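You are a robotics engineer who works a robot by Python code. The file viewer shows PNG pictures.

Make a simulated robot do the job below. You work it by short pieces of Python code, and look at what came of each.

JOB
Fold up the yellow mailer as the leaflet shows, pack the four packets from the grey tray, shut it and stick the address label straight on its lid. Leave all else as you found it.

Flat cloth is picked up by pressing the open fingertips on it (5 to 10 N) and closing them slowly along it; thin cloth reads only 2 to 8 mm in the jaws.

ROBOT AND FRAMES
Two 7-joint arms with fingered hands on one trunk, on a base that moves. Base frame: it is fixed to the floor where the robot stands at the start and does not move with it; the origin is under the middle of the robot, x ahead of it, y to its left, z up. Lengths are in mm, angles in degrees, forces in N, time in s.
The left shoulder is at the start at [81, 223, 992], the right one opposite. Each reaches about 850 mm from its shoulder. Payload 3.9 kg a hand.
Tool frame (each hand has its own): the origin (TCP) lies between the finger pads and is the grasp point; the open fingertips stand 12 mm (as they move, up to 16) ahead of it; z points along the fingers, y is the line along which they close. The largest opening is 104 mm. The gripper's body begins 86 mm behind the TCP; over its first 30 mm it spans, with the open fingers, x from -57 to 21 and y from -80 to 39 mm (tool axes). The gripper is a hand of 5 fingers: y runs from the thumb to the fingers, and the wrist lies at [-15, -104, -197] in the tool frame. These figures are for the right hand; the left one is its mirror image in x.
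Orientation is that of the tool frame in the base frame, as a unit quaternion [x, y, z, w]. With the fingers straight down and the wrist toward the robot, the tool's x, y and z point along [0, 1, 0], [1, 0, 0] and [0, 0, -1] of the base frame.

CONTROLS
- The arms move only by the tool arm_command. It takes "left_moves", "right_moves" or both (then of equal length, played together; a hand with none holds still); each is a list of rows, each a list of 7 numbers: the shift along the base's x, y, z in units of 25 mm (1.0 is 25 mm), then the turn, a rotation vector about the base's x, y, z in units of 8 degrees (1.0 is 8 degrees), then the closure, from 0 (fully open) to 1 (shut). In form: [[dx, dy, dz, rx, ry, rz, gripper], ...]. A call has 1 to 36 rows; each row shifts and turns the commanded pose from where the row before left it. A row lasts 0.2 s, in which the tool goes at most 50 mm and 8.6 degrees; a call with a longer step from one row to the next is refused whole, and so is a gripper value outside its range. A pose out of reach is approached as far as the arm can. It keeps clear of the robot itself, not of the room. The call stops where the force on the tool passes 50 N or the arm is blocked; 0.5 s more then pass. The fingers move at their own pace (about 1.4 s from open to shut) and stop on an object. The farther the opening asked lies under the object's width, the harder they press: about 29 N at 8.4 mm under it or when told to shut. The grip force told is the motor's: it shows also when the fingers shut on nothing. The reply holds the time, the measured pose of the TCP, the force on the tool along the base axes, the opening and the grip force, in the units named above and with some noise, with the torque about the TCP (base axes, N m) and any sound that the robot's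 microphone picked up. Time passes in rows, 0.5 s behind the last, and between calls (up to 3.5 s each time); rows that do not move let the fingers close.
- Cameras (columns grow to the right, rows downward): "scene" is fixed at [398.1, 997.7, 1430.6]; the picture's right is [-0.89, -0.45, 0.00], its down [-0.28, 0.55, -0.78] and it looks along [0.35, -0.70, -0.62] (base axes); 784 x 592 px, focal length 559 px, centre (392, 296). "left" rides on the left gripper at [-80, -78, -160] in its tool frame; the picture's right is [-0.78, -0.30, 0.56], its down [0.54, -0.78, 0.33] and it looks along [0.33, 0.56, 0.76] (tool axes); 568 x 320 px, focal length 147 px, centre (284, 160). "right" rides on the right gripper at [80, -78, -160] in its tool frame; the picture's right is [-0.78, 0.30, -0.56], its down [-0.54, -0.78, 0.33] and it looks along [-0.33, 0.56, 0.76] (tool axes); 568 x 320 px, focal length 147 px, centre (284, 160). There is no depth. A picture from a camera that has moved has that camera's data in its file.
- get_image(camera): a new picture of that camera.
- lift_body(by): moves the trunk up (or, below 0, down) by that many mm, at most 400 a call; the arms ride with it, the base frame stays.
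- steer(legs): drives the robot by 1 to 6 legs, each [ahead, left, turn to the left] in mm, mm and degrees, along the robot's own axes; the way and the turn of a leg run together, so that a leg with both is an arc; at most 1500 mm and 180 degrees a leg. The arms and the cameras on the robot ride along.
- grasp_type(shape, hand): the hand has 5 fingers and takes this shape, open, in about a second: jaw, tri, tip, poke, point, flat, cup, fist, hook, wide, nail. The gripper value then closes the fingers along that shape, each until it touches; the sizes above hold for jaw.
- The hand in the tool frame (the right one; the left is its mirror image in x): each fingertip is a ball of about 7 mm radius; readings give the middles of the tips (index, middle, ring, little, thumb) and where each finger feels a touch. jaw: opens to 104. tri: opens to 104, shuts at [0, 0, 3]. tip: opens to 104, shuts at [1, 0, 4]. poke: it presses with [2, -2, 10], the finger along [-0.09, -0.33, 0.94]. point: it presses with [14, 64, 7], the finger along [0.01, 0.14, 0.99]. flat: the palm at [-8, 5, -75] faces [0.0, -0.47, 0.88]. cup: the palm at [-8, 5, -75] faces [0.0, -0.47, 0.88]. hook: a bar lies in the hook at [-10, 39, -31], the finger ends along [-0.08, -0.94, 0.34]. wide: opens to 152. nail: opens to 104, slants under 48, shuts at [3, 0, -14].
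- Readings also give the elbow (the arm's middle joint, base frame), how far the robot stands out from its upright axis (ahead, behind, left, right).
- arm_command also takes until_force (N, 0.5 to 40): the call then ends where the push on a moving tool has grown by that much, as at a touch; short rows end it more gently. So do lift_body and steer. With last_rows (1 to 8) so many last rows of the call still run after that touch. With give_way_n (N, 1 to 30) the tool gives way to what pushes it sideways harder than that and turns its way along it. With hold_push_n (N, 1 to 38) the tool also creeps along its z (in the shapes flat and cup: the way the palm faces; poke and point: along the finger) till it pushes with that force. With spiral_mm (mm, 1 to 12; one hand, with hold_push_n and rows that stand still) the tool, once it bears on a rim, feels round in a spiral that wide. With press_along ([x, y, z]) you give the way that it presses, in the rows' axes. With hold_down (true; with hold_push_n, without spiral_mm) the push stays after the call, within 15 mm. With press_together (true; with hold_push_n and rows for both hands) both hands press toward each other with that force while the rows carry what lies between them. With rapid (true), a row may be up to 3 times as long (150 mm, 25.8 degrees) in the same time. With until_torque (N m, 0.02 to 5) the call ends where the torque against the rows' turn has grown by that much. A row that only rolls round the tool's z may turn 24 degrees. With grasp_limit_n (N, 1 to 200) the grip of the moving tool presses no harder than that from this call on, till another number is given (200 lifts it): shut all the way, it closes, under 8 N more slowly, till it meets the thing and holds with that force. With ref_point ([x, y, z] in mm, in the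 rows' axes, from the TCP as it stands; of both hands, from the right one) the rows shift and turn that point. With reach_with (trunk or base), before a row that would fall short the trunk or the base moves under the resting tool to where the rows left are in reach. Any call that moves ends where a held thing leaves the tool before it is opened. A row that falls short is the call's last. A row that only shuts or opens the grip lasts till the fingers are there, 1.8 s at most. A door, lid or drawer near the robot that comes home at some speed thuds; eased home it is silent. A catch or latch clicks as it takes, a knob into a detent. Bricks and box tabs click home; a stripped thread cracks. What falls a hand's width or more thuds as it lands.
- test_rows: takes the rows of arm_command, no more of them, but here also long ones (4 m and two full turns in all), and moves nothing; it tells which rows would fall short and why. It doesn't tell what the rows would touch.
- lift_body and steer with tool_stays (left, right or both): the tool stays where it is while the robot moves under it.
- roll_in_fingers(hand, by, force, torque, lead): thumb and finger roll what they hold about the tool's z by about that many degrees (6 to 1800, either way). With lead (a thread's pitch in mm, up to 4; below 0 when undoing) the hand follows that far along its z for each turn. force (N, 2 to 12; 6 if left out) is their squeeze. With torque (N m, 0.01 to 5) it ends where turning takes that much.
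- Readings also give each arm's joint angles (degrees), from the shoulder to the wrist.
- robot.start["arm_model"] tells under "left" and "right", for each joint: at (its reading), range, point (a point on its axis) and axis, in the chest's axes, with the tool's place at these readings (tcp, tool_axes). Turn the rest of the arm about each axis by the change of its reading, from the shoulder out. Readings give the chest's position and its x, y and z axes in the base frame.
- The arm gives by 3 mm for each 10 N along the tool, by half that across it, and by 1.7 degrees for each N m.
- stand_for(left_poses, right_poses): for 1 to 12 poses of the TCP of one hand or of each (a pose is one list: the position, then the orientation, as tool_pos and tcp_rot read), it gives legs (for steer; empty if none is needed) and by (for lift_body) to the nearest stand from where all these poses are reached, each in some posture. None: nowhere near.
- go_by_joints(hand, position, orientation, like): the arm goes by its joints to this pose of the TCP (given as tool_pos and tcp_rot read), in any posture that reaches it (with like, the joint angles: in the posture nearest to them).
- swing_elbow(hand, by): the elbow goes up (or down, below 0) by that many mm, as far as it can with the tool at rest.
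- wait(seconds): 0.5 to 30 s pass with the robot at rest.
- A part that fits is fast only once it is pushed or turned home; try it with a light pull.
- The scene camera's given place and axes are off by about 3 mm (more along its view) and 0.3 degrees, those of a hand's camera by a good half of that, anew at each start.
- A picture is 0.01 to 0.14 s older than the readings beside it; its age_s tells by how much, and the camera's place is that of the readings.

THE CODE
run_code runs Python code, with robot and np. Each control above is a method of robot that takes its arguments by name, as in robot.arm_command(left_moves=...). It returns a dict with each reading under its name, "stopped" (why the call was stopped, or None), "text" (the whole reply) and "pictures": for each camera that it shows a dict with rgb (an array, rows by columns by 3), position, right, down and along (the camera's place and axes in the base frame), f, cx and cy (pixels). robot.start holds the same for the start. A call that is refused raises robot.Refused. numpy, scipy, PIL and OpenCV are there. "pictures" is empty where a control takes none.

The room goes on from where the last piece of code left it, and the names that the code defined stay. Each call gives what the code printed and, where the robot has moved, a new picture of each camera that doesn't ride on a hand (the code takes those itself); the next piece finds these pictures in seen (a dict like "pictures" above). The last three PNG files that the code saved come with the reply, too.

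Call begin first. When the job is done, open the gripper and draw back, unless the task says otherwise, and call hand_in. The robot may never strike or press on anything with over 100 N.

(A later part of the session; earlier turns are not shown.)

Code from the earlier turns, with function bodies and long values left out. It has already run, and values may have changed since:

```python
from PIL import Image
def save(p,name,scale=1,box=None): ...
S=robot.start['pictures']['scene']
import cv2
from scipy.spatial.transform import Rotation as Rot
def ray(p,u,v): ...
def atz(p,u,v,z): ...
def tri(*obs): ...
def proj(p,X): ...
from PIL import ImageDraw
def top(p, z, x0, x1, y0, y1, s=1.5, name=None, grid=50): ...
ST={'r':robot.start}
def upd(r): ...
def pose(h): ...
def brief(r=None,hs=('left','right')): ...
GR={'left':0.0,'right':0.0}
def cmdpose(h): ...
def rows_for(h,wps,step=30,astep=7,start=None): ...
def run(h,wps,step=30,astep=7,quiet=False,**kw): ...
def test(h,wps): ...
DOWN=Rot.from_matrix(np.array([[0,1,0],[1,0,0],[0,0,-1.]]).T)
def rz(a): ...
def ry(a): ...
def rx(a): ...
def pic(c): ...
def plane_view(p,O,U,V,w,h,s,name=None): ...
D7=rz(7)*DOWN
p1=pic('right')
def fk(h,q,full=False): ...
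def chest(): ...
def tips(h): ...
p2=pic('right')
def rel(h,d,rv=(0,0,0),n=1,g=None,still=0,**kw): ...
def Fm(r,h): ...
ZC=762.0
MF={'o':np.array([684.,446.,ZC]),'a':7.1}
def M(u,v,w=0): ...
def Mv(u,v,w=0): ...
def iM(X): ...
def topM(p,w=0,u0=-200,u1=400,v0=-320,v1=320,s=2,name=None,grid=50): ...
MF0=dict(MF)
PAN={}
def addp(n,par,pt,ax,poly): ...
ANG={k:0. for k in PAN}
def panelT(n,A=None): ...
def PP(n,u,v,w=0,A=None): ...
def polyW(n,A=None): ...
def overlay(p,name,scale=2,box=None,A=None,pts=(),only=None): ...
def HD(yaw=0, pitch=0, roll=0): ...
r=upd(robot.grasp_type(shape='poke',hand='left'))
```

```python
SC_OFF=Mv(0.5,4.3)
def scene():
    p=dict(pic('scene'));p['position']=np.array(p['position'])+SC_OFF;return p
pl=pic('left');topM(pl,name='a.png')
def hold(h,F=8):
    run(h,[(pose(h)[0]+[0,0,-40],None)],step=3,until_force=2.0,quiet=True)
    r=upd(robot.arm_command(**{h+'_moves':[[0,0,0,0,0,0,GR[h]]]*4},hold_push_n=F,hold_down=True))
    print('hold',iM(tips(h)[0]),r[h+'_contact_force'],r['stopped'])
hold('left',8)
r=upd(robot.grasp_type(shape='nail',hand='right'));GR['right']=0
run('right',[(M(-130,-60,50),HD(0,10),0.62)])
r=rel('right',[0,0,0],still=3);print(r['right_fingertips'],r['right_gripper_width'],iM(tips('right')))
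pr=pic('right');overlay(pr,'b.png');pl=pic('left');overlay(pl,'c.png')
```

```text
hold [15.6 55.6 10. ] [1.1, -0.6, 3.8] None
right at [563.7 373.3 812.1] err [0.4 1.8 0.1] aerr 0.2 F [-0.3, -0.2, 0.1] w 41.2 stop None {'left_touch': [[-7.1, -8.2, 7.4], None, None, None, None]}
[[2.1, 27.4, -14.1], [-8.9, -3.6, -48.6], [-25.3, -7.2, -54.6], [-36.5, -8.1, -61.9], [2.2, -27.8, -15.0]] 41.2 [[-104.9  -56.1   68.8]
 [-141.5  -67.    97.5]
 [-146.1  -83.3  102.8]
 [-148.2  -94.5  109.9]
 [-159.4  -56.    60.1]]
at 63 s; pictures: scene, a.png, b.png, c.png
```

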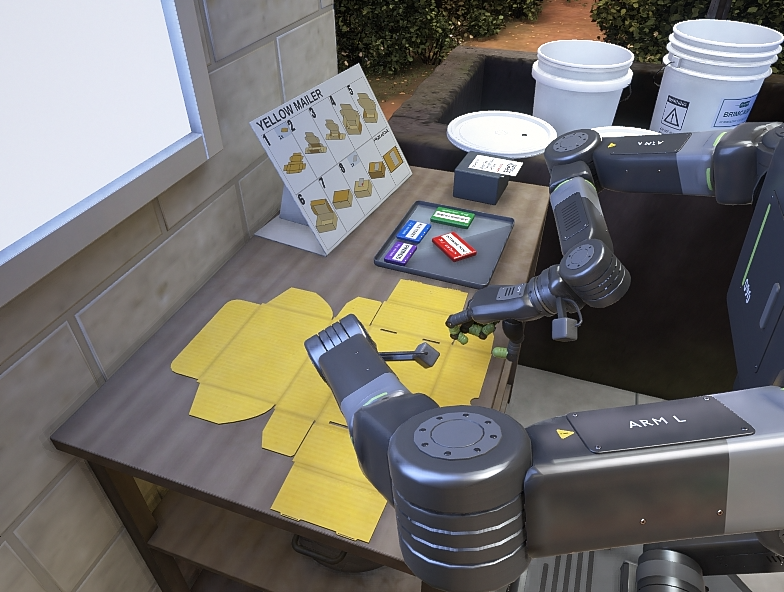

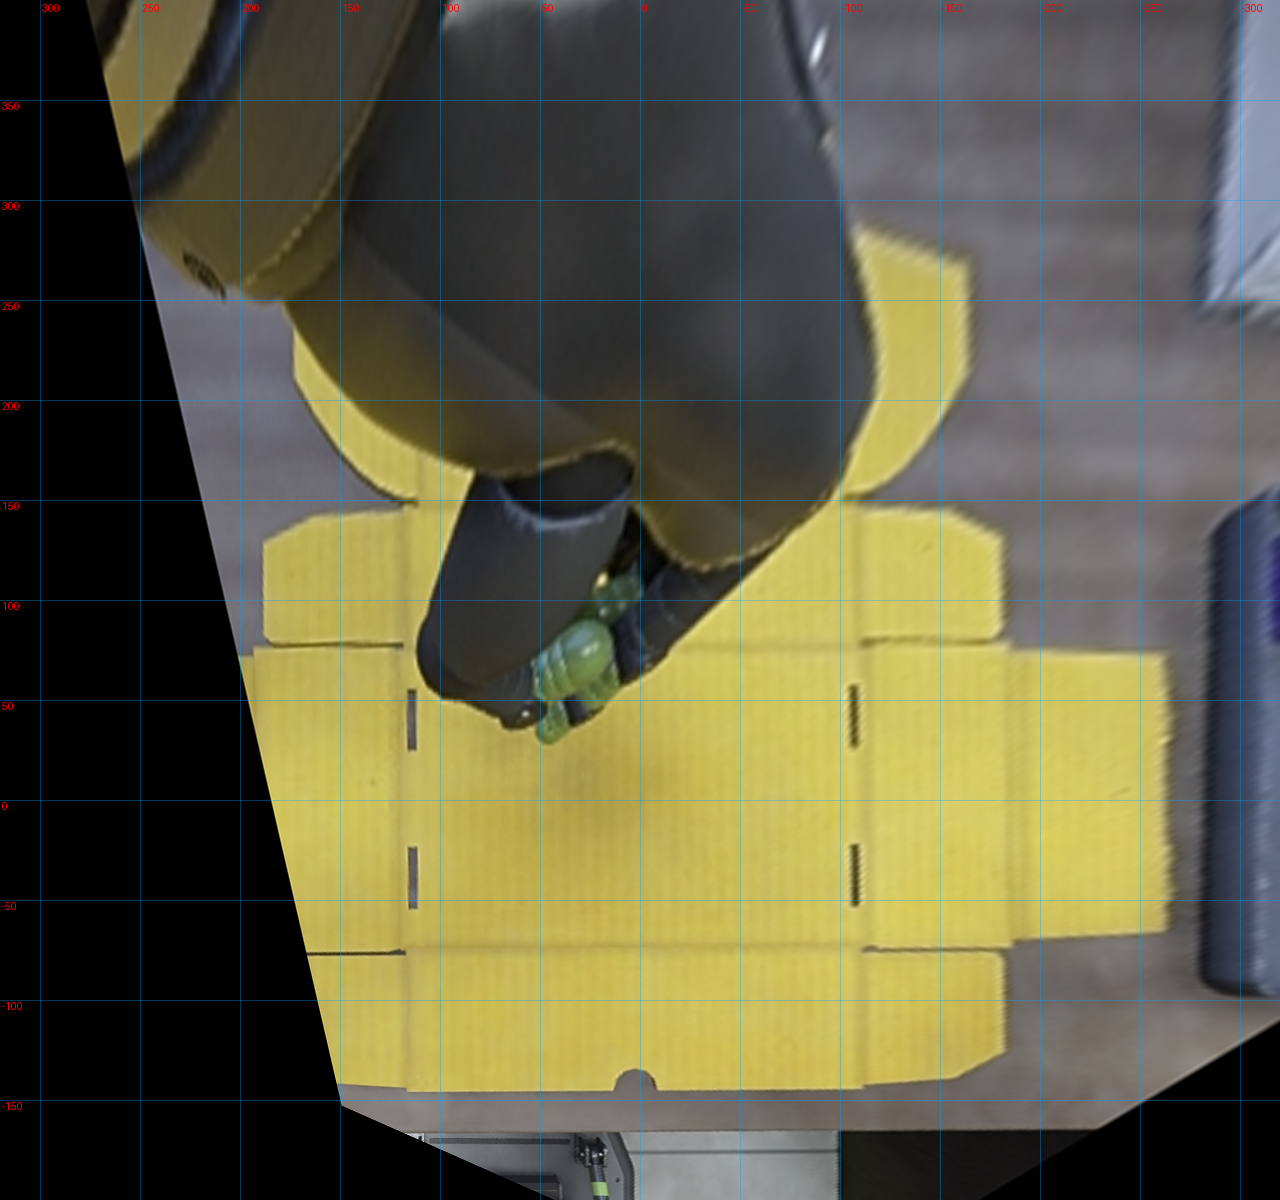

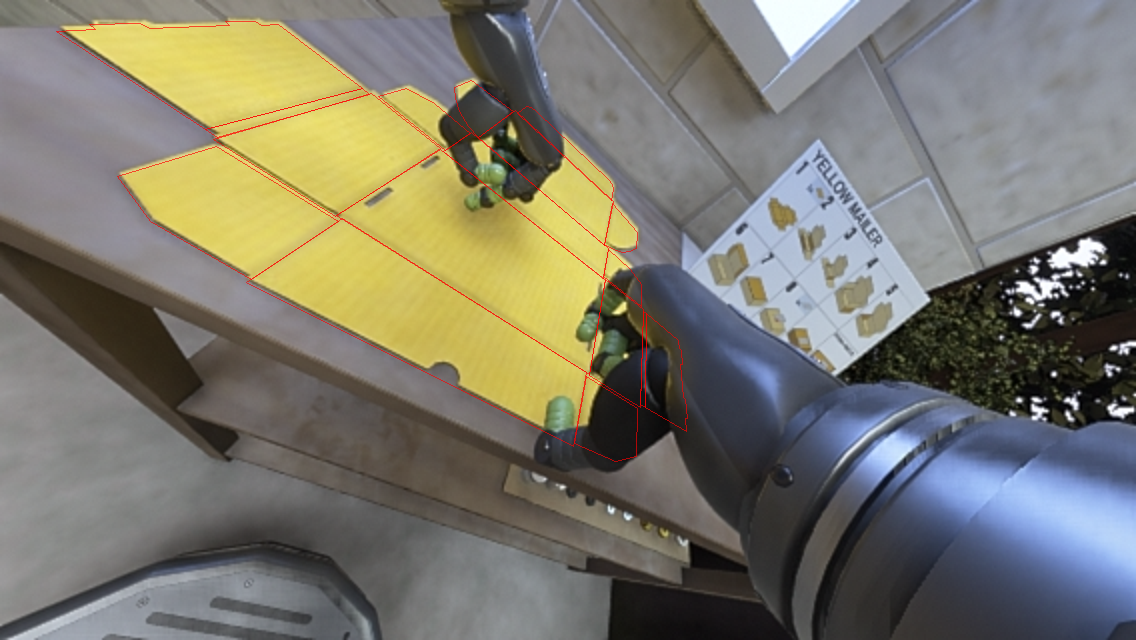

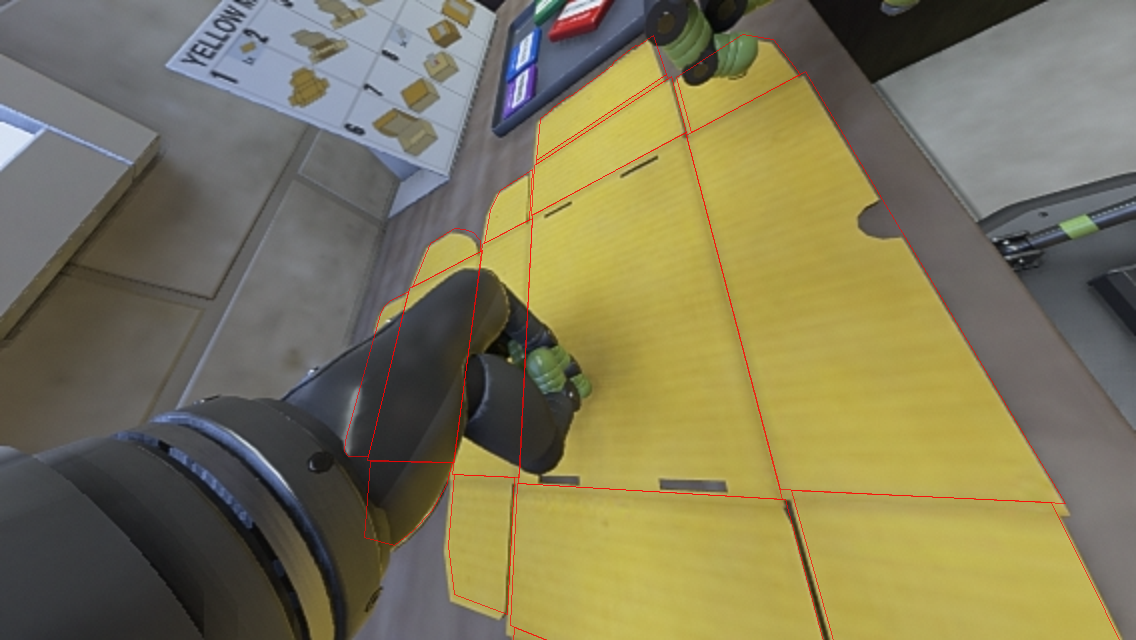

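```python
def mf(h):
    r=ST['r'];return rz(-MF['a']).apply(r.get(h+'_mean force',r[h+'_contact_force']))
def st(h,i=0):
    r=ST['r'];print(h,'tip',iM(tips(h)[i]),'tcp',iM(pose(h)[0]),'F',mf(h),'touch',r.get(h+'_touch'),'stop',(r['stopped'] or '')[:40],{k:v for k,v in r.items() if 'sound' in k or 'hear' in k})
run('right',[(M(-130,-60,10),HD(0,8))])
run('right',[(M(-130,-60,-15),HD(0,8))],step=2,until_force=2.0);st('right',4);st('left')
r=rel('right',[0,0,-1],still=2);st('right',4)
for i in range(5):
    r=rel('right',Mv(3,0,0),still=2);st('right',4)
st('left')
pr=pic('right');save(pr,'b.png',5,(180,120,400,280));pl=pic('left');overlay(pl,'c.png')
```

```text
right at [561.8 369.3 770.8] err [-1.5 -2.2 -1.2] aerr 0.4 F [-1.0, 0.6, 0.4] w 41.2 stop None {'left_touch': [[-7.1, -8.3, 7.3], None, None, None, None]}
right at [559.8 373.4 757.8] err [-3.5  1.9 10.8] aerr 0.3 F [0.2, 0.5, 1.4] w 41.2 stop stopped in row 10 (right hand): the force on the tool changed by as much as was asked; the commanded pose now lies on the row's line, as far along as the tool got {'left_touch': [[-6.9, -7.4, 6.8], None, None, None, None], 'right_touch': [None, None, None, None, [-2.6, -29.9, -7.4]]}
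right tip [-162.8  -55.6    6.9] tcp [-133.2  -57.7   -4.2] F [0.3 0.5 1.4] touch [None, None, None, None, [-2.6, -29.9, -7.4]] stop stopped in row 10 (right hand): the forc {}
left tip [13.4 57.7 10. ] tcp [20.2 51.7  9.2] F [-2.  -0.4  9.2] touch [[-6.9, -7.4, 6.8], None, None, None, None] stop stopped in row 10 (right hand): the forc {}
right tip [-162.8  -56.5    6.9] tcp [-132.9  -57.5   -4.3] F [-0.1  0.3  2.3] touch [None, None, None, None, [-2.7, -29.2, -7.0]] stop  {}
right tip [-158.4  -58.1    5.2] tcp [-128.5  -59.1   -6. ] F [-0.9 -0.1  1.7] touch [None, None, None, None, [-2.7, -30.0, -6.9]] stop  {}
right tip [-155.4  -56.1    6.2] tcp [-125.4  -58.    -5. ] F [-0.1 -0.2  0.1] touch None stop  {}
right tip [-152.8  -57.1    7.4] tcp [-123.4  -58.3   -4.3] F [-0.  -0.   0.1] touch None stop  {}
right tip [-150.6  -57.8    7. ] tcp [-121.2  -59.    -4.7] F [-2.6 -0.9  0.2] touch [None, None, None, None, [-1.9, -23.0, -7.2]] stop  {}
right tip [-149.7  -57.     6. ] tcp [-118.8  -58.6   -4.4] F [-4.1 -1.   2.6] touch [None, None, None, None, [-3.2, -26.1, -6.6]] stop  {}
left tip [16.3 59.8  8.6] tcp [23.2 53.4  8.3] F [1.5 0.3 7.8] touch [[-6.4, -6.8, 6.7], None, None, None, None] stop  {}
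at 71 s; pictures: scene, b.png, c.png
```

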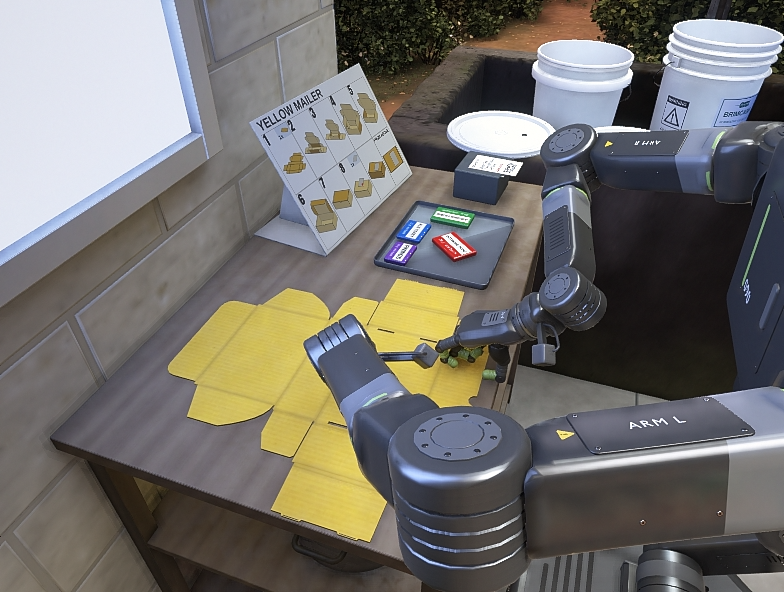

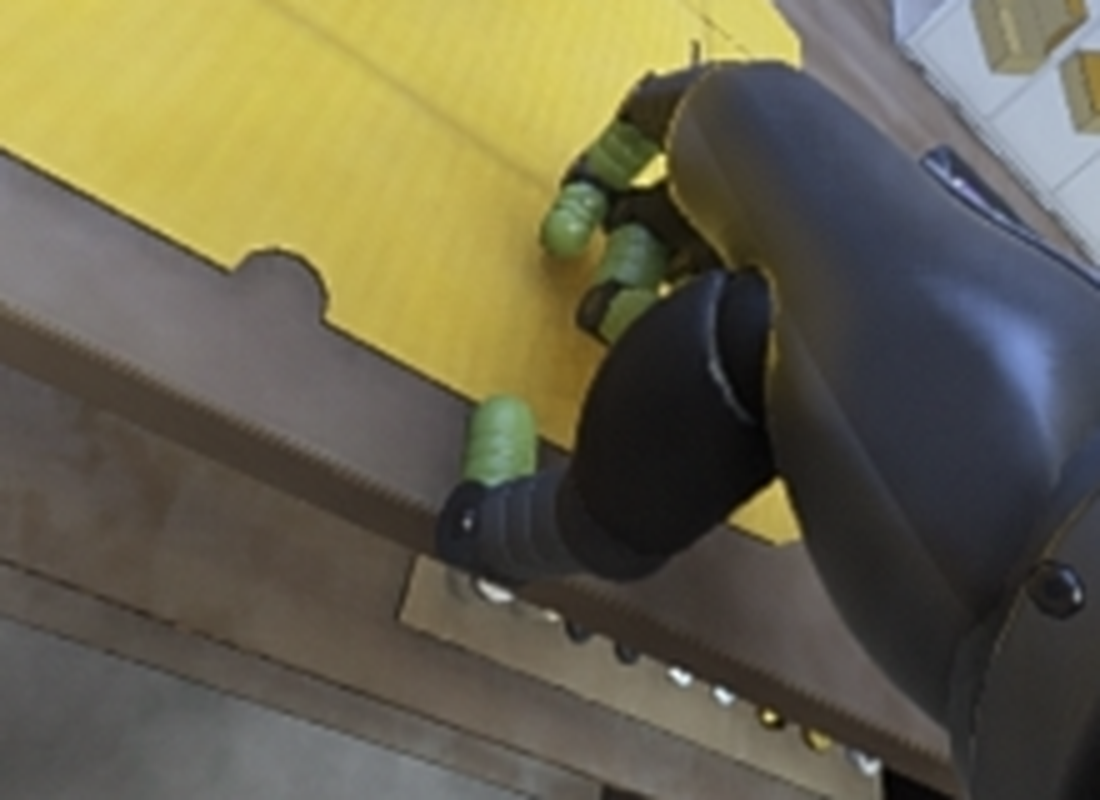

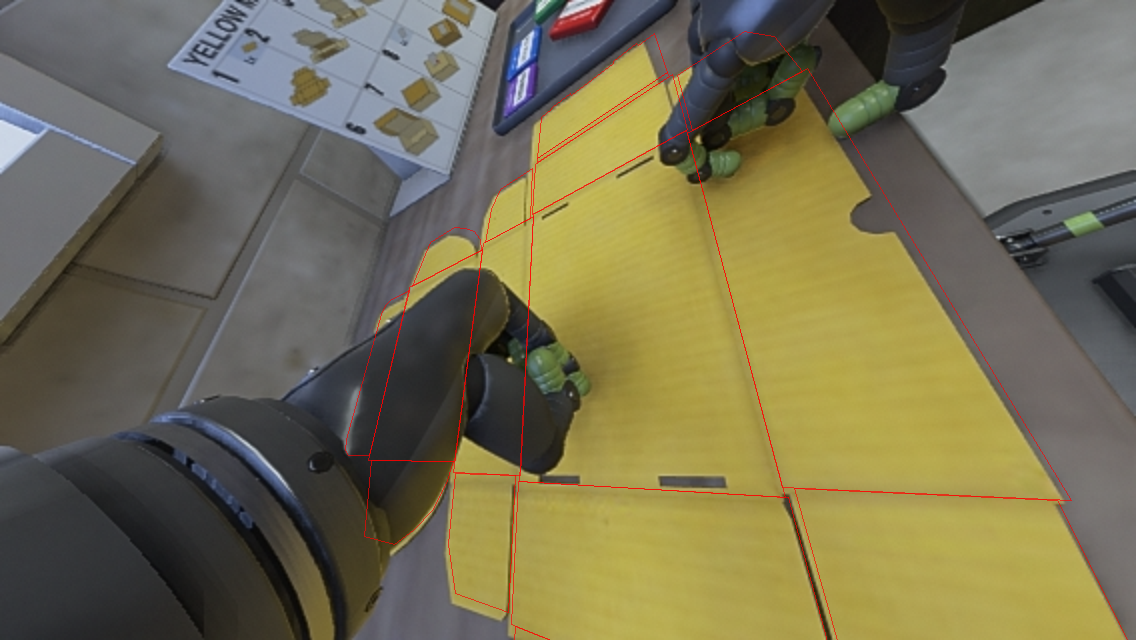

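```python
for i in range(5):
    r=rel('right',Mv(0.5,0,2.5),still=2);st('right',4)
pl=pic('left');save(pl,'c.png',4,(330,0,568,180))
```

```text
right tip [-145.9  -57.2    8.9] tcp [-116.8  -58.2   -2.2] F [-3.6 -1.4 -0.1] touch [None, None, None, None, [-2.0, -23.0, -6.3]] stop  {}
right tip [-142.8  -54.7   11.8] tcp [-114.6  -56.9   -0.4] F [-1.4 -0.8 -0.4] touch None stop  {}
right tip [-144.8  -57.2   14.8] tcp [-116.1  -59.     3.1] F [-0.3  0.4 -0.2] touch None stop  {}
right tip [-143.   -56.5   15.9] tcp [-114.3  -58.3    4.2] F [-0.1 -0.1 -0.1] touch None stop  {}
right tip [-142.4  -57.1   18.1] tcp [-113.6  -58.9    6.4] F [ 0.3 -0.1  0.1] touch None stop  {}
at 76 s; pictures: scene, c.png
```

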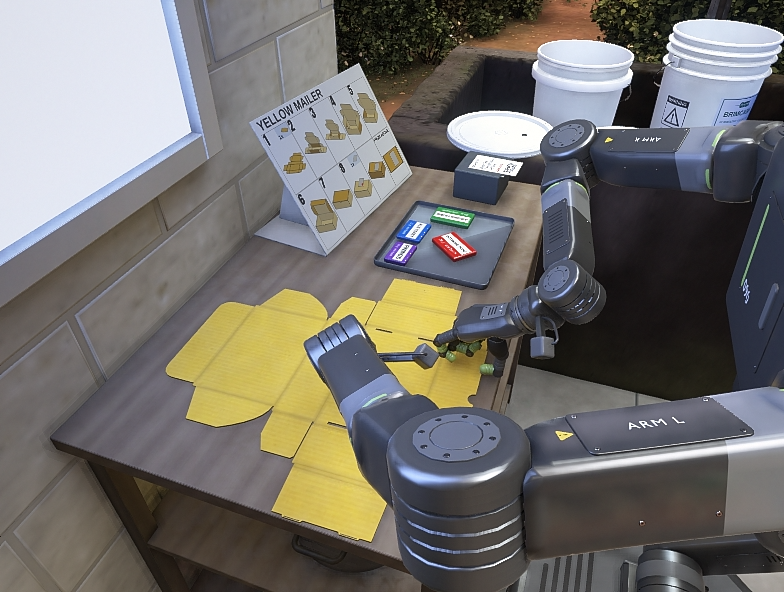

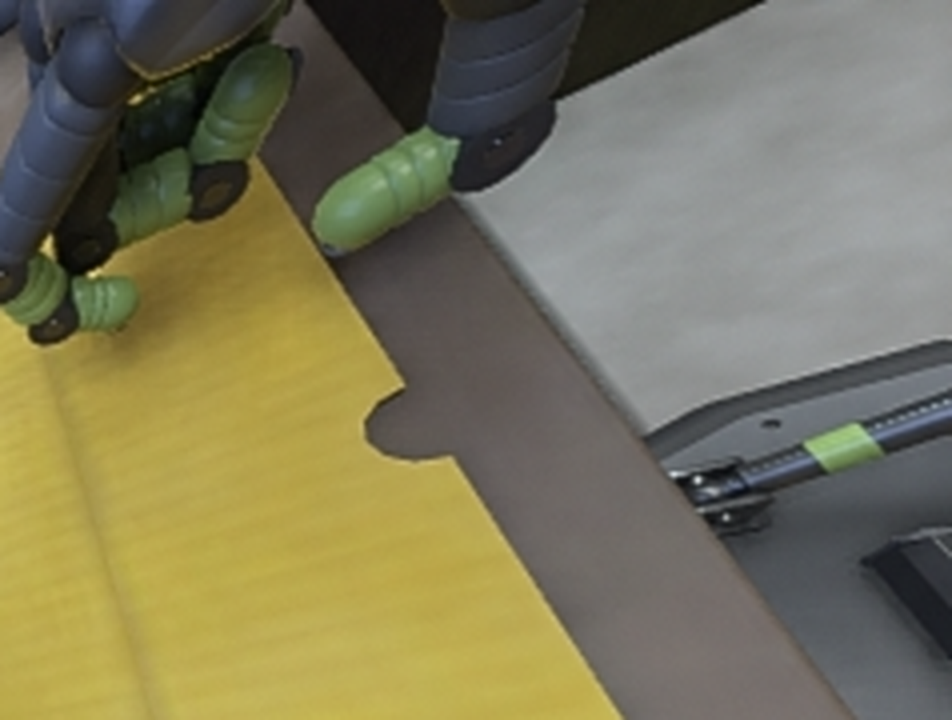

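```python
from scipy.optimize import least_squares
def fit(obs,free,apply=True):
    # obs: (pic, panel, u, v, px, py)
    global MF
    o0=MF['o'].copy();a0=MF['a'];A0=dict(ANG)
    def setx(x):
        d=dict(zip(free,x));MF['o']=o0+rz(a0).apply([d.get('u',0),d.get('v',0),d.get('w',0)]);MF['a']=a0+d.get('a',0)
        for k in d:
            if k in ANG: ANG[k]=A0[k]+d[k]
    def res(x):
        setx(x);return np.concatenate([proj(p,PP(n,u,v))-[a,b] for p,n,u,v,a,b in obs])
    s=least_squares(res,np.zeros(len(free)),x_scale=1.0,diff_step=None,loss='soft_l1')
    rr=res(s.x);print('fit',{k:round(float(ANG[k] if k in ANG else x),1) for k,x in zip(free,s.x)},'res',np.round(rr,1))
    if not apply: MF['o']=o0;MF['a']=a0;ANG.update(A0)
sc=scene();pr=pic('right')
topM(pl,name='a.png');topM(sc,name='b.png');topM(pr,name='c.png')
```

```text
at 76 s; pictures: a.png, b.png, c.png
```

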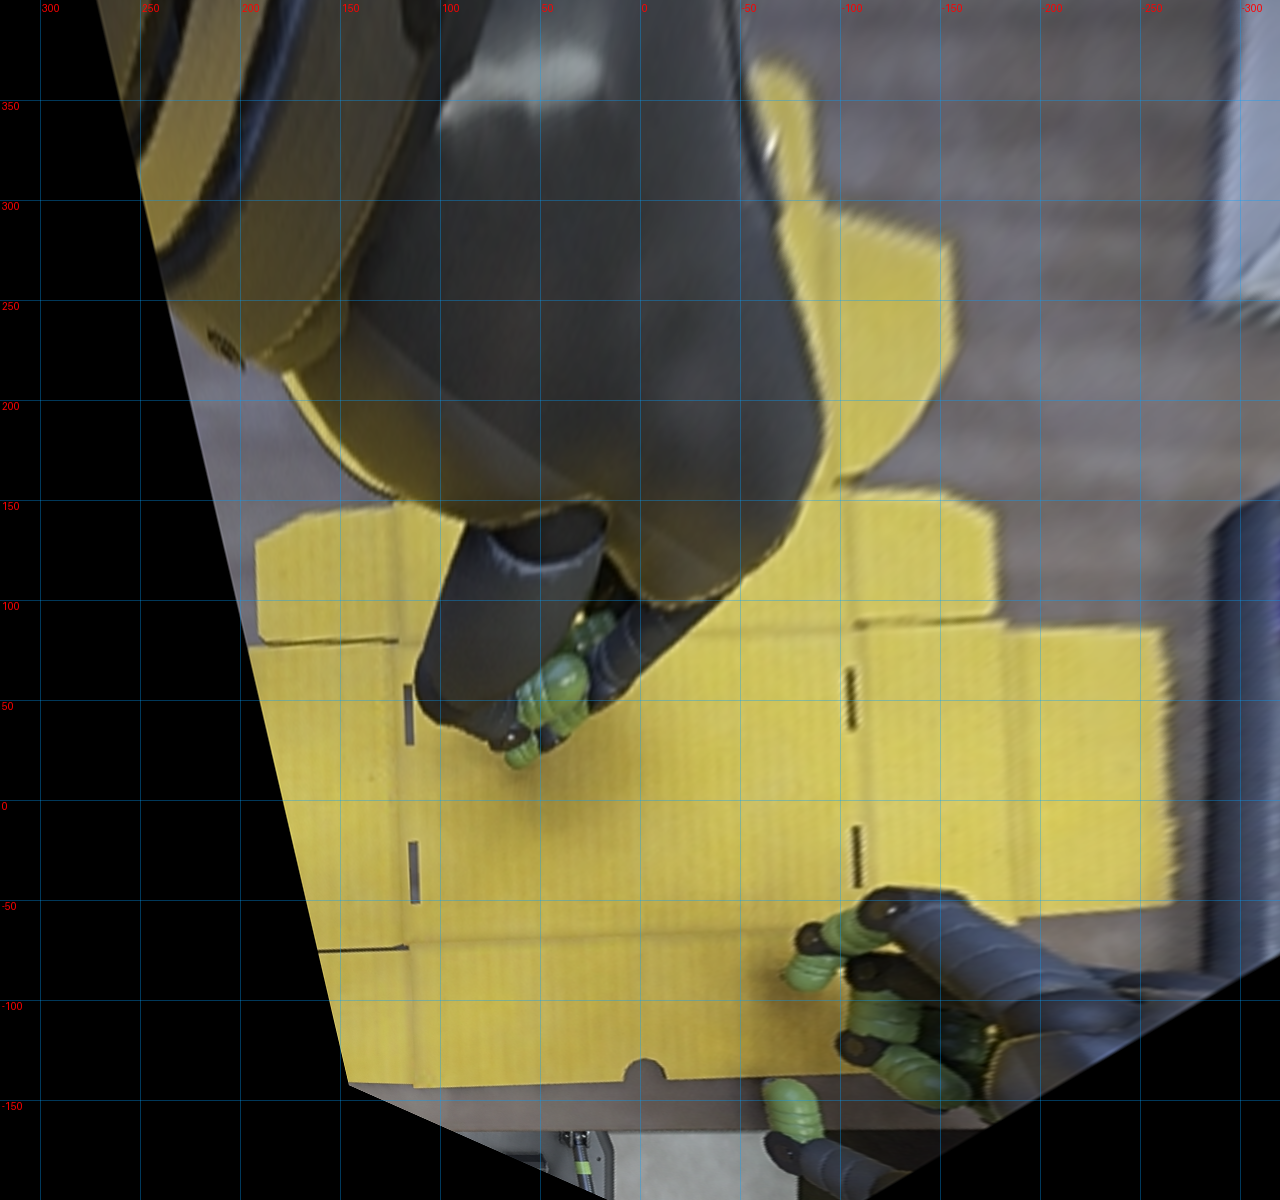

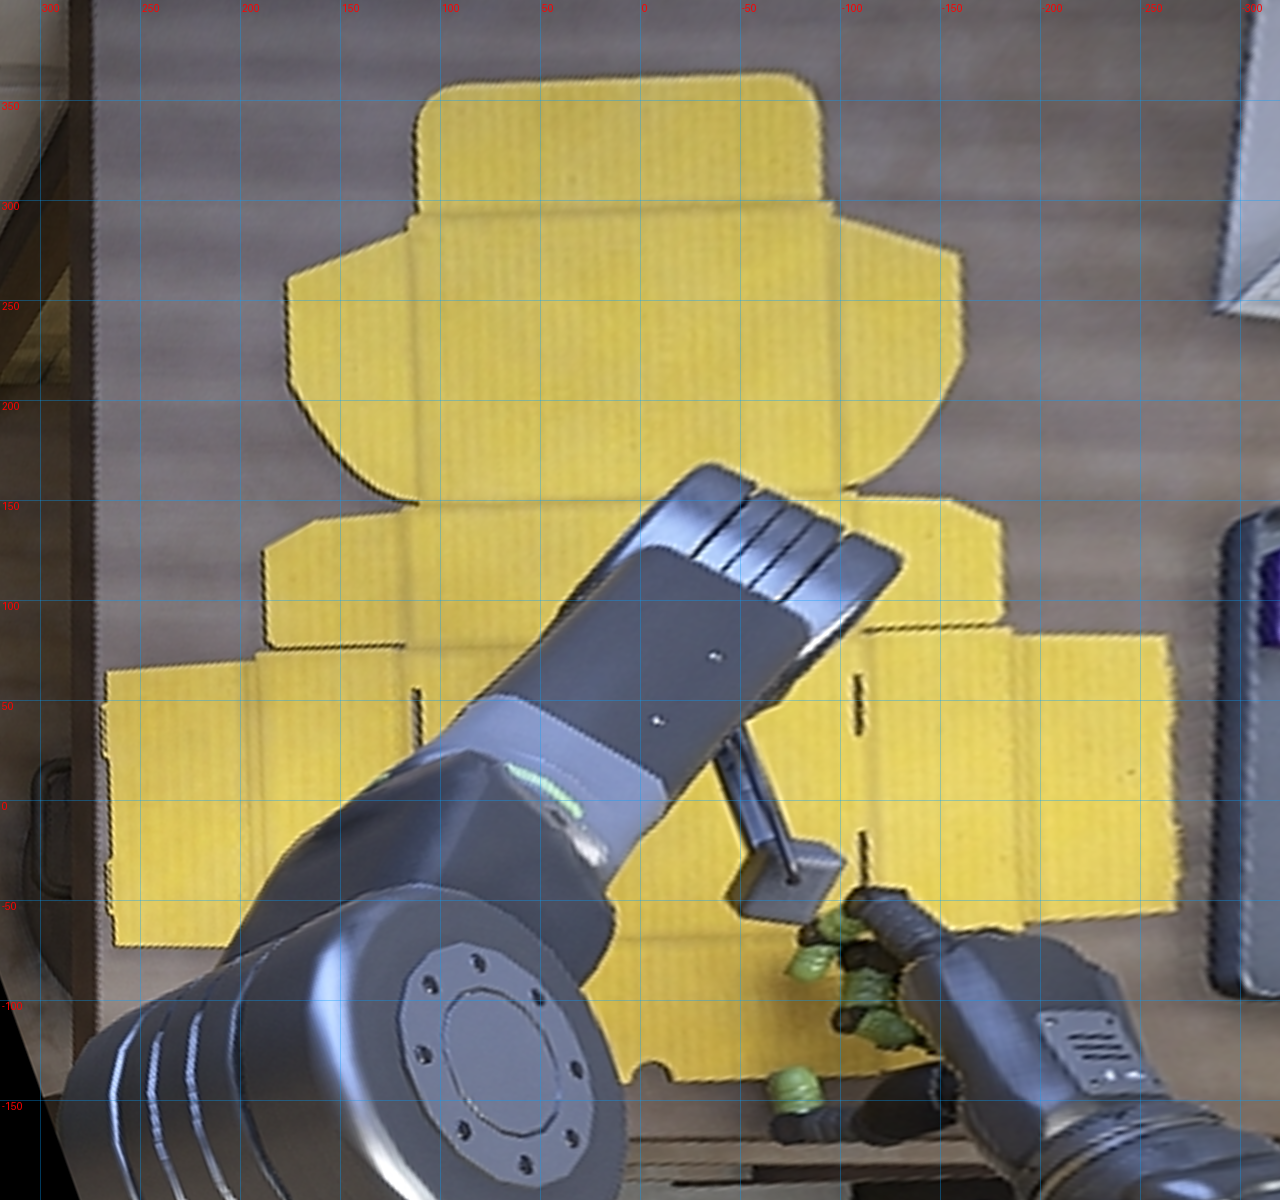

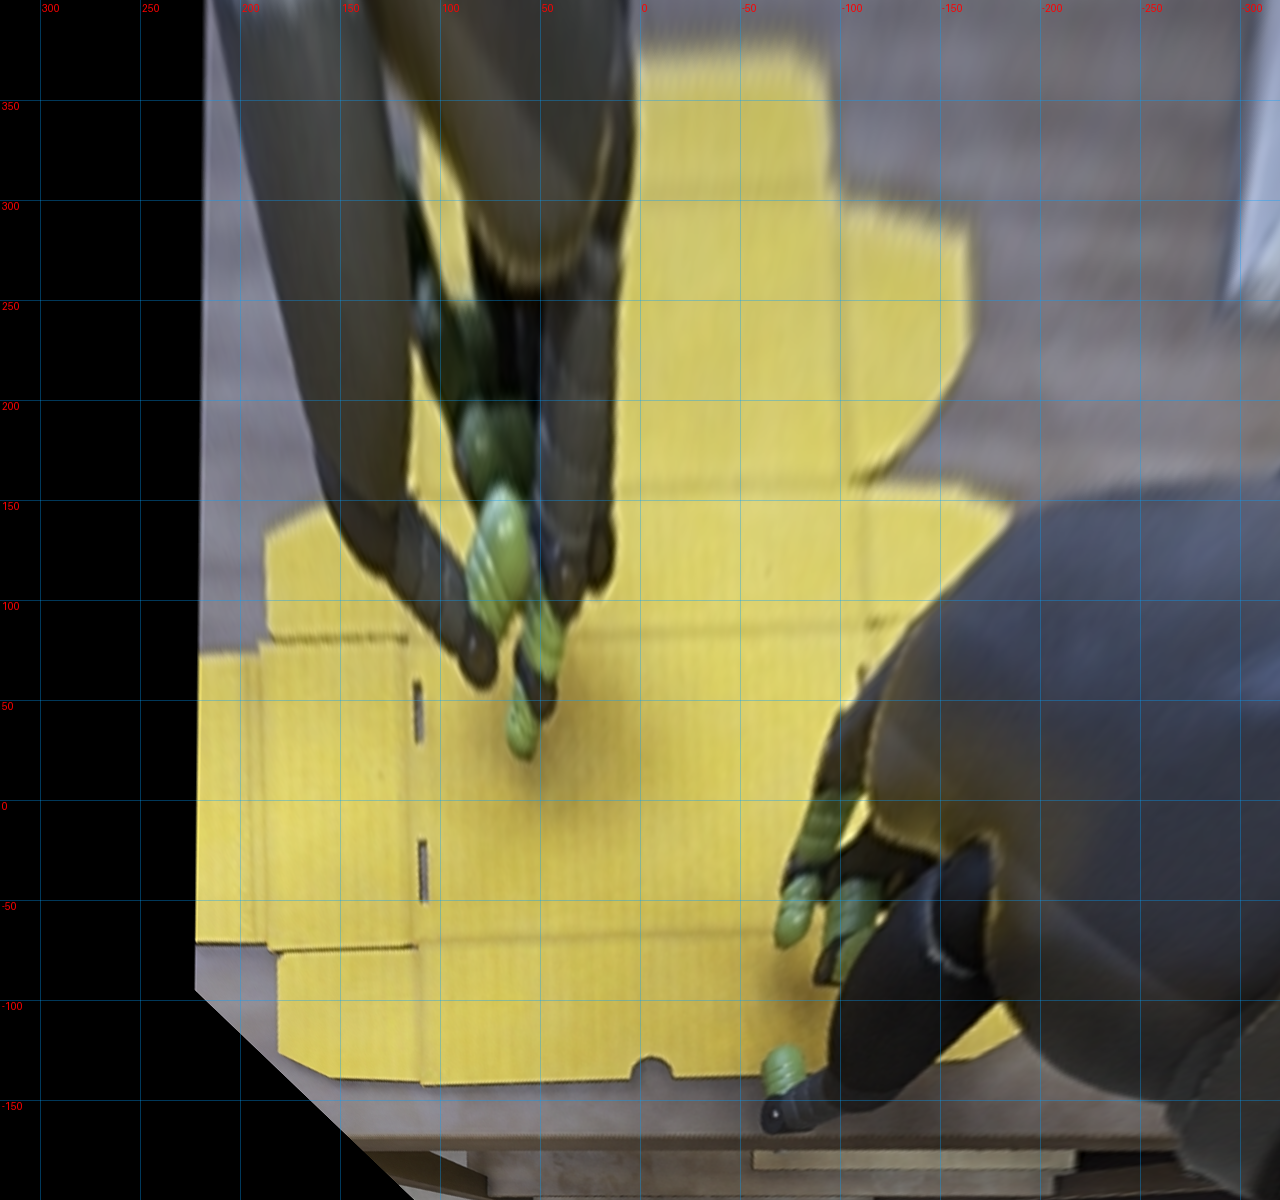

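```python
from scipy import ndimage as ndi
def ymask(p):
    a=p['rgb'].astype(np.float32);R_,G_,B_=a[...,0],a[...,1],a[...,2]
    y=(np.minimum(R_,G_*1.15)-B_)/(R_+G_+20)*2
    y=np.where(R_>G_*0.93,y,0)
    return np.clip(y/0.42,0,1)
def sil(p,s=1,A=None):
    H,W=p['rgb'].shape[:2];m=np.zeros((H*s,W*s),np.uint8)
    for n in PAN:
        P=polyW(n,A);z=(P-p['position'])@p['along']
        if z.min()<5:
            Q=[]
            for i in range(len(P)):
                j=(i+1)%len(P)
                if z[i]>=5:Q.append(P[i])
                if (z[i]>=5)!=(z[j]>=5):Q.append(P[i]+(P[j]-P[i])*(5-z[i])/(z[j]-z[i]))
            if len(Q)<3: continue
            P=np.array(Q)
        cv2.fillPoly(m,[np.round((proj(p,P)*s-.5)*16).astype(np.int32)],1,shift=4)
    return m
def autofit(pics,free,rng=(14,7,4,3),verbose=True,only=None):
    masks=[ndi.gaussian_filter(ymask(p),0.6) for p in pics]
    o00=MF['o'].copy();a00=MF['a']
    for R_ in rng:
        data=[]
        for p,m in zip(pics,masks):
            sm=sil(p,2);H,W=m.shape
            for n in (only or PAN):
                poly=PAN[n][3];Rr,t=panelT(n)
                pts=[];tan=[]
                for i in range(len(poly)):
                    a,b=poly[i],poly[(i+1)%len(poly)];L=np.linalg.norm(b-a)
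                    if L<12: continue
                    for f in np.linspace(0.15,0.85,max(2,int(L/9))): pts.append(a+(b-a)*f);tan.append((b-a)/L)
                pts=np.array(pts);tan=np.array(tan)
                Wp=MF['o']+rz(MF['a']).apply(pts@Rr.T+t);Wq=MF['o']+rz(MF['a']).apply((pts+tan)@Rr.T+t)
                ok=(Wp-p['position'])@p['along']>20
                uv=proj(p,Wp);d=proj(p,Wq)-uv;d/=np.linalg.norm(d,axis=1)[:,None]+1e-9;nn=np.stack([d[:,1],-d[:,0]],1)
                sel=[];tg=[];ns=[]
                for k in range(len(pts)):
                    if not ok[k] or not(3<uv[k,0]<W-4 and 3<uv[k,1]<H-4): continue
                    g=lambda x:sm[int(x[1]*2),int(x[0]*2)]
                    a_,b_=g(uv[k]+nn[k]*2.5),g(uv[k]-nn[k]*2.5)
                    if a_==b_: continue
                    nk=nn[k] if b_ else -nn[k]
                    ts=np.arange(-R_,R_+.01,.5);xy=uv[k]+ts[:,None]*nk-.5
                    pr_=ndi.map_coordinates(m,[xy[:,1],xy[:,0]],order=1,mode='nearest')
                    c=np.where((pr_[:-1]>=.5)&(pr_[1:]<.5))[0]
                    if len(c)==0: continue
                    c=c[np.argmin(abs(ts[c]))];tt=ts[c]+.5*(pr_[c]-.5)/(pr_[c]-pr_[c+1])
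                    sel.append(pts[k]);tg.append(uv[k]+tt*nk);ns.append(nk)
                if sel: data.append((p,n,np.array(sel),np.array(tg),np.array(ns)))
        o0=MF['o'].copy();a0=MF['a'];A0=dict(ANG)
        def res(x):
            d=dict(zip(free,x));MF['o']=o0+rz(a0).apply([d.get('u',0),d.get('v',0),d.get('w',0)]);MF['a']=a0+d.get('a',0)
            for k in d:
                if k in ANG: ANG[k]=A0[k]+d[k]
            out=[];Rz=rz(MF['a']).as_matrix()
            for p,n,P,tg,ns in data:
                Rr,t=panelT(n);out.append(((proj(p,MF['o']+(P@Rr.T+t)@Rz.T)-tg)*ns).sum(1))
            return np.concatenate(out+[0.05*x])
        s=least_squares(res,np.zeros(len(free))+1e-3,loss='cauchy',f_scale=max(1,R_/4),diff_step=None);rr=res(s.x)
    if verbose: print('fit o',rz(-MF0['a']).apply(MF['o']-MF0['o']),'a %.1f'%MF['a'],{k:round(float(ANG[k]),1) for k in free if k in ANG},'n',len(rr),'med %.2f'%np.median(abs(rr)))
for P_ in ([sc],[pl],[pr],[sc,pl,pr]): autofit(P_,['u','v','a'])
run('right',[(M(-130,-50,60),HD(0,2))])
run('left',[(pose('left')[0]+[0,0,50],None)])
r=upd(robot.grasp_type(shape='tip',hand='left'));GR['left']=0;print(r['left_fingertips'])
run('left',[(M(15,10,30),HD(-85),0.0)])
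hold('left',12);r=upd(robot.wait(seconds=1.5));st('left');print(iM(tips('left')))
```

```text
fit o [5.1 0.4 0. ] a 9.0 {} n 174 med 0.84
fit o [4.4 2.6 0. ] a 9.1 {} n 120 med 0.71
fit o [ 4.5 -0.8  0. ] a 8.6 {} n 109 med 0.57
fit o [4.5 0.1 0. ] a 9.0 {} n 386 med 0.85
right at [568.3 378.2 823.3] err [-0.5  0.1  1.3] aerr 0.3 F [0.4, -0.3, 0.2] w 39.4 stop None {'left_touch': [[-6.6, -7.7, 7.3], None, None, None, None]}
left at [702.  503.7 813.9] err [ 2.2  0.1 -7.3] aerr 0.3 F [-0.1, 0.9, 0.1] w 0.0 stop None {}
[[-0.3, 57.4, 2.5], [8.9, -2.7, -47.5], [25.5, -7.6, -55.6], [36.4, -8.6, -61.3], [0.4, -56.8, 2.4]]
left at [701.3 457.  790.1] err [-1.3 -3.  -1.9] aerr 0.1 F [0.5, -0.7, 0.4] w 95.7 stop None {}
hold [ 16.2 -49.6   5.9] [-2.6, 1.8, 13.3] None
left tip [ 16.9 -48.9   5.8] tcp [11.4  9.9  8.3] F [-1.7  1.7 12.5] touch [[0.2, 59.7, 8.4], None, None, None, [-3.9, -64.1, 6.7]] stop  {}
[[ 16.9 -48.9   5.8]
 [ 20.   13.1  55.8]
 [ 36.1  19.4  63.9]
 [ 46.7  20.4  70.1]
 [  5.   67.7   7.1]]
at 86 s; pictures: scene
```

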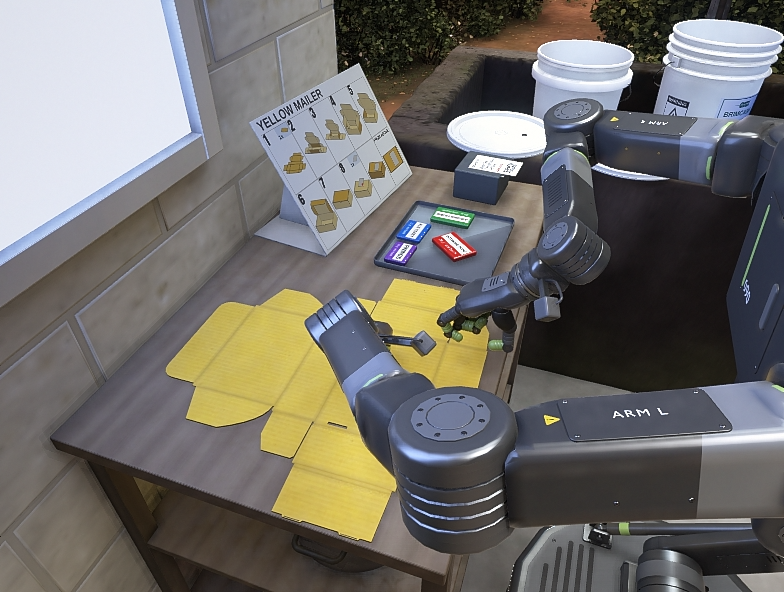

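```python
run('right',[(M(-131,-55,8),HD(0,2))])
run('right',[(M(-131,-55,-15),HD(0,2))],step=2,until_force=2.0,quiet=True);st('right',4)
r=rel('right',[0,0,0],n=3,hold_push_n=3);st('right',4)
for i in range(4):
    r=rel('right',Mv(4,0,0),n=2,still=2,hold_push_n=3);st('right',4)
    if mf('right')[0]<-5: break
st('left')
pl=pic('left');save(pl,'c.png',4,(300,0,568,200));pr=pic('right');save(pr,'b.png',5,(180,120,400,280))
```

```text
right at [570.2 373.6 770.3] err [1.6 0.6 0.3] aerr 0.2 F [0.9, -0.2, 0.3] w 39.4 stop None {'left_touch': [[-3.2, 57.8, 8.6], None, None, None, [-2.3, -62.6, 8.0]]}
right tip [-158.8  -53.8    9.3] tcp [-131.4  -55.8   -5.2] F [ 0.9 -1.2  2.3] touch [[5.1, 24.6, -7.3], None, None, None, None] stop stopped in row 9 (right hand): the force {}
right tip [-158.5  -53.5    9.8] tcp [-131.1  -55.5   -4.7] F [ 1. -0.  3.] touch [[4.9, 23.0, -6.2], None, None, None, None] stop  {}
right tip [-153.8  -54.3    7.2] tcp [-126.4  -55.1   -7.2] F [-1.2 -0.2  2.7] touch [[5.6, 21.6, -6.9], None, None, None, None] stop  {}
right tip [-150.9  -53.4    7.6] tcp [-122.6  -54.1   -6.5] F [-1.5 -0.3  3.4] touch [[5.3, 24.3, -6.2], None, None, None, None] stop  {}
right tip [-150.8  -53.8    7.2] tcp [-121.7  -54.8   -5.6] F [-5.4 -0.6  2.4] touch [[5.4, 24.7, -6.4], None, None, None, [-1.8, -24.1, -7.5]] stop  {}
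left tip [ 17.4 -45.2   5.9] tcp [12.2  8.   9.4] F [ 1.3 -1.5 11.6] touch [[-1.7, 57.8, 8.7], None, None, None, [-2.1, -60.9, 7.9]] stop  {}
at 98 s; pictures: scene, c.png, b.png
```

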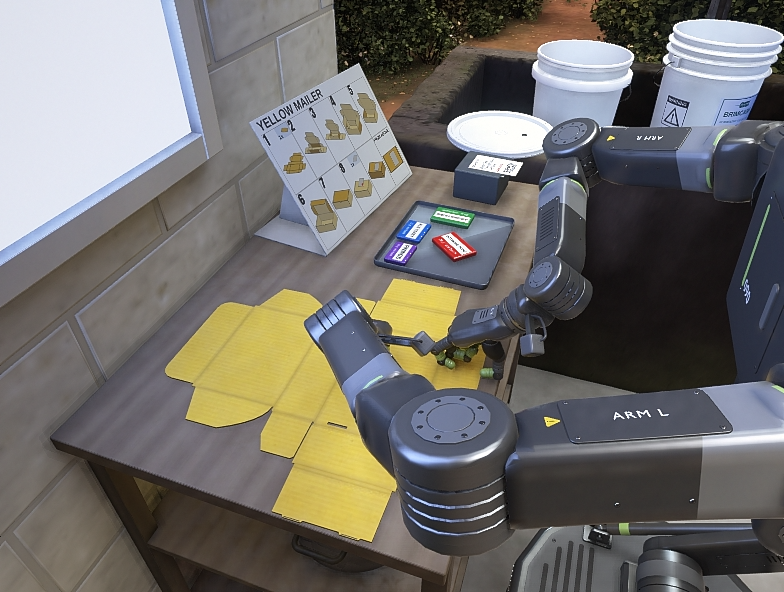

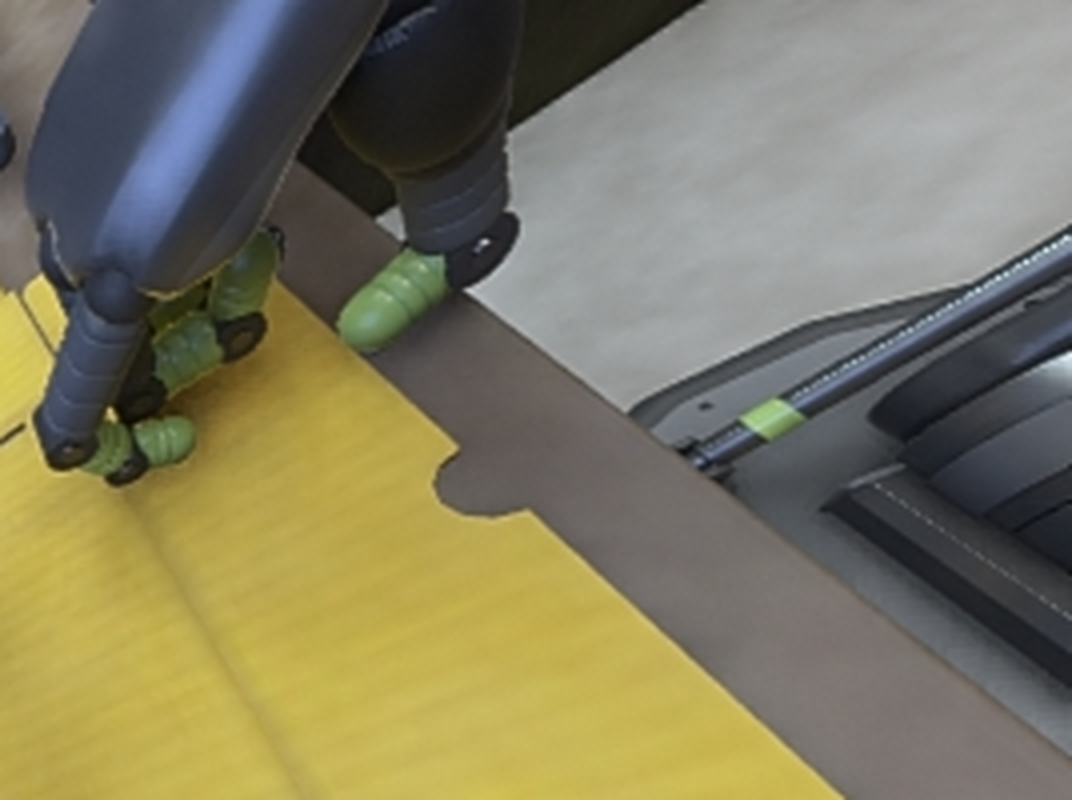

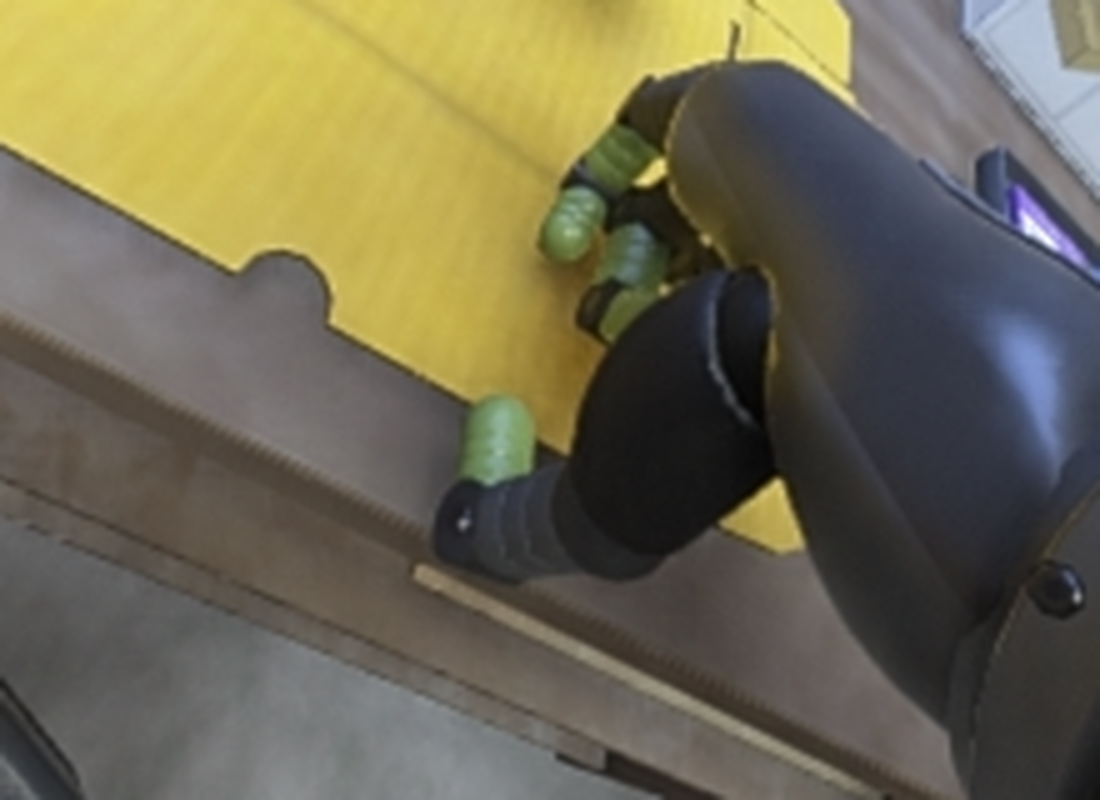

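```python
run('right',[(M(-131,-55,3),HD(0,6))])
run('right',[(M(-131,-55,-15),HD(0,6))],step=2,until_force=2.0,quiet=True);st('right',4)
r=rel('right',[0,0,0],n=3,hold_push_n=3);st('right',4)
for i in range(6):
    r=rel('right',Mv(3,0,0),n=2,still=2,hold_push_n=3);st('right',4)
    if mf('right')[0]<-6: break
st('left')
pl=pic('left');save(pl,'c.png',4,(300,0,568,200))
```

```text
right at [572.4 373.6 763.8] err [ 3.8  0.6 -1.2] aerr 0.4 F [-0.2, 0.7, 0.1] w 40.9 stop None {'left_touch': [[-2.9, 56.9, 8.7], None, None, None, [-3.2, -60.6, 8.0]]}
right tip [-158.2  -55.2    5.6] tcp [-129.2  -56.4   -6.2] F [0.6 0.  0.5] touch None stop stopped in row 6 (right hand): the force {}
right tip [-158.4  -54.8    5.1] tcp [-129.4  -55.9   -6.7] F [-0.7  0.1  2.1] touch [None, None, None, None, [-3.2, -30.3, -7.0]] stop  {}
right tip [-154.5  -53.8    5.9] tcp [-125.5  -54.8   -6. ] F [-1.2 -0.4  3.6] touch [None, None, None, None, [-1.2, -30.0, -6.7]] stop  {}
right tip [-153.   -53.7    5.6] tcp [-124.5  -55.4   -6.1] F [-0.2 -0.4  2.4] touch [None, None, None, None, [-2.0, -30.0, -6.8]] stop  {}
right tip [-150.9  -50.7    6.7] tcp [-120.9  -54.4   -5.6] F [-1.4 -1.3  3.8] touch [None, None, None, None, [0.1, -29.1, -7.4]] stop  {}
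right tip [-151.3  -51.1    8. ] tcp [-121.2  -54.2   -4.7] F [-4.5 -0.1  2.7] touch [None, None, None, None, [0.4, -25.4, -7.4]] stop  {}
right tip [-147.7  -52.3    6.7] tcp [-118.9  -54.9   -5.9] F [-7.5 -0.7  1.8] touch [None, None, None, None, [0.9, -22.8, -6.7]] stop  {}
left tip [ 17.6 -42.7   6.8] tcp [13.   8.1 10.2] F [ 1.9  0.1 12.9] touch [[-2.0, 55.7, 9.5], None, None, None, [-1.8, -60.9, 8.8]] stop  {}
at 112 s; pictures: scene, c.png
```

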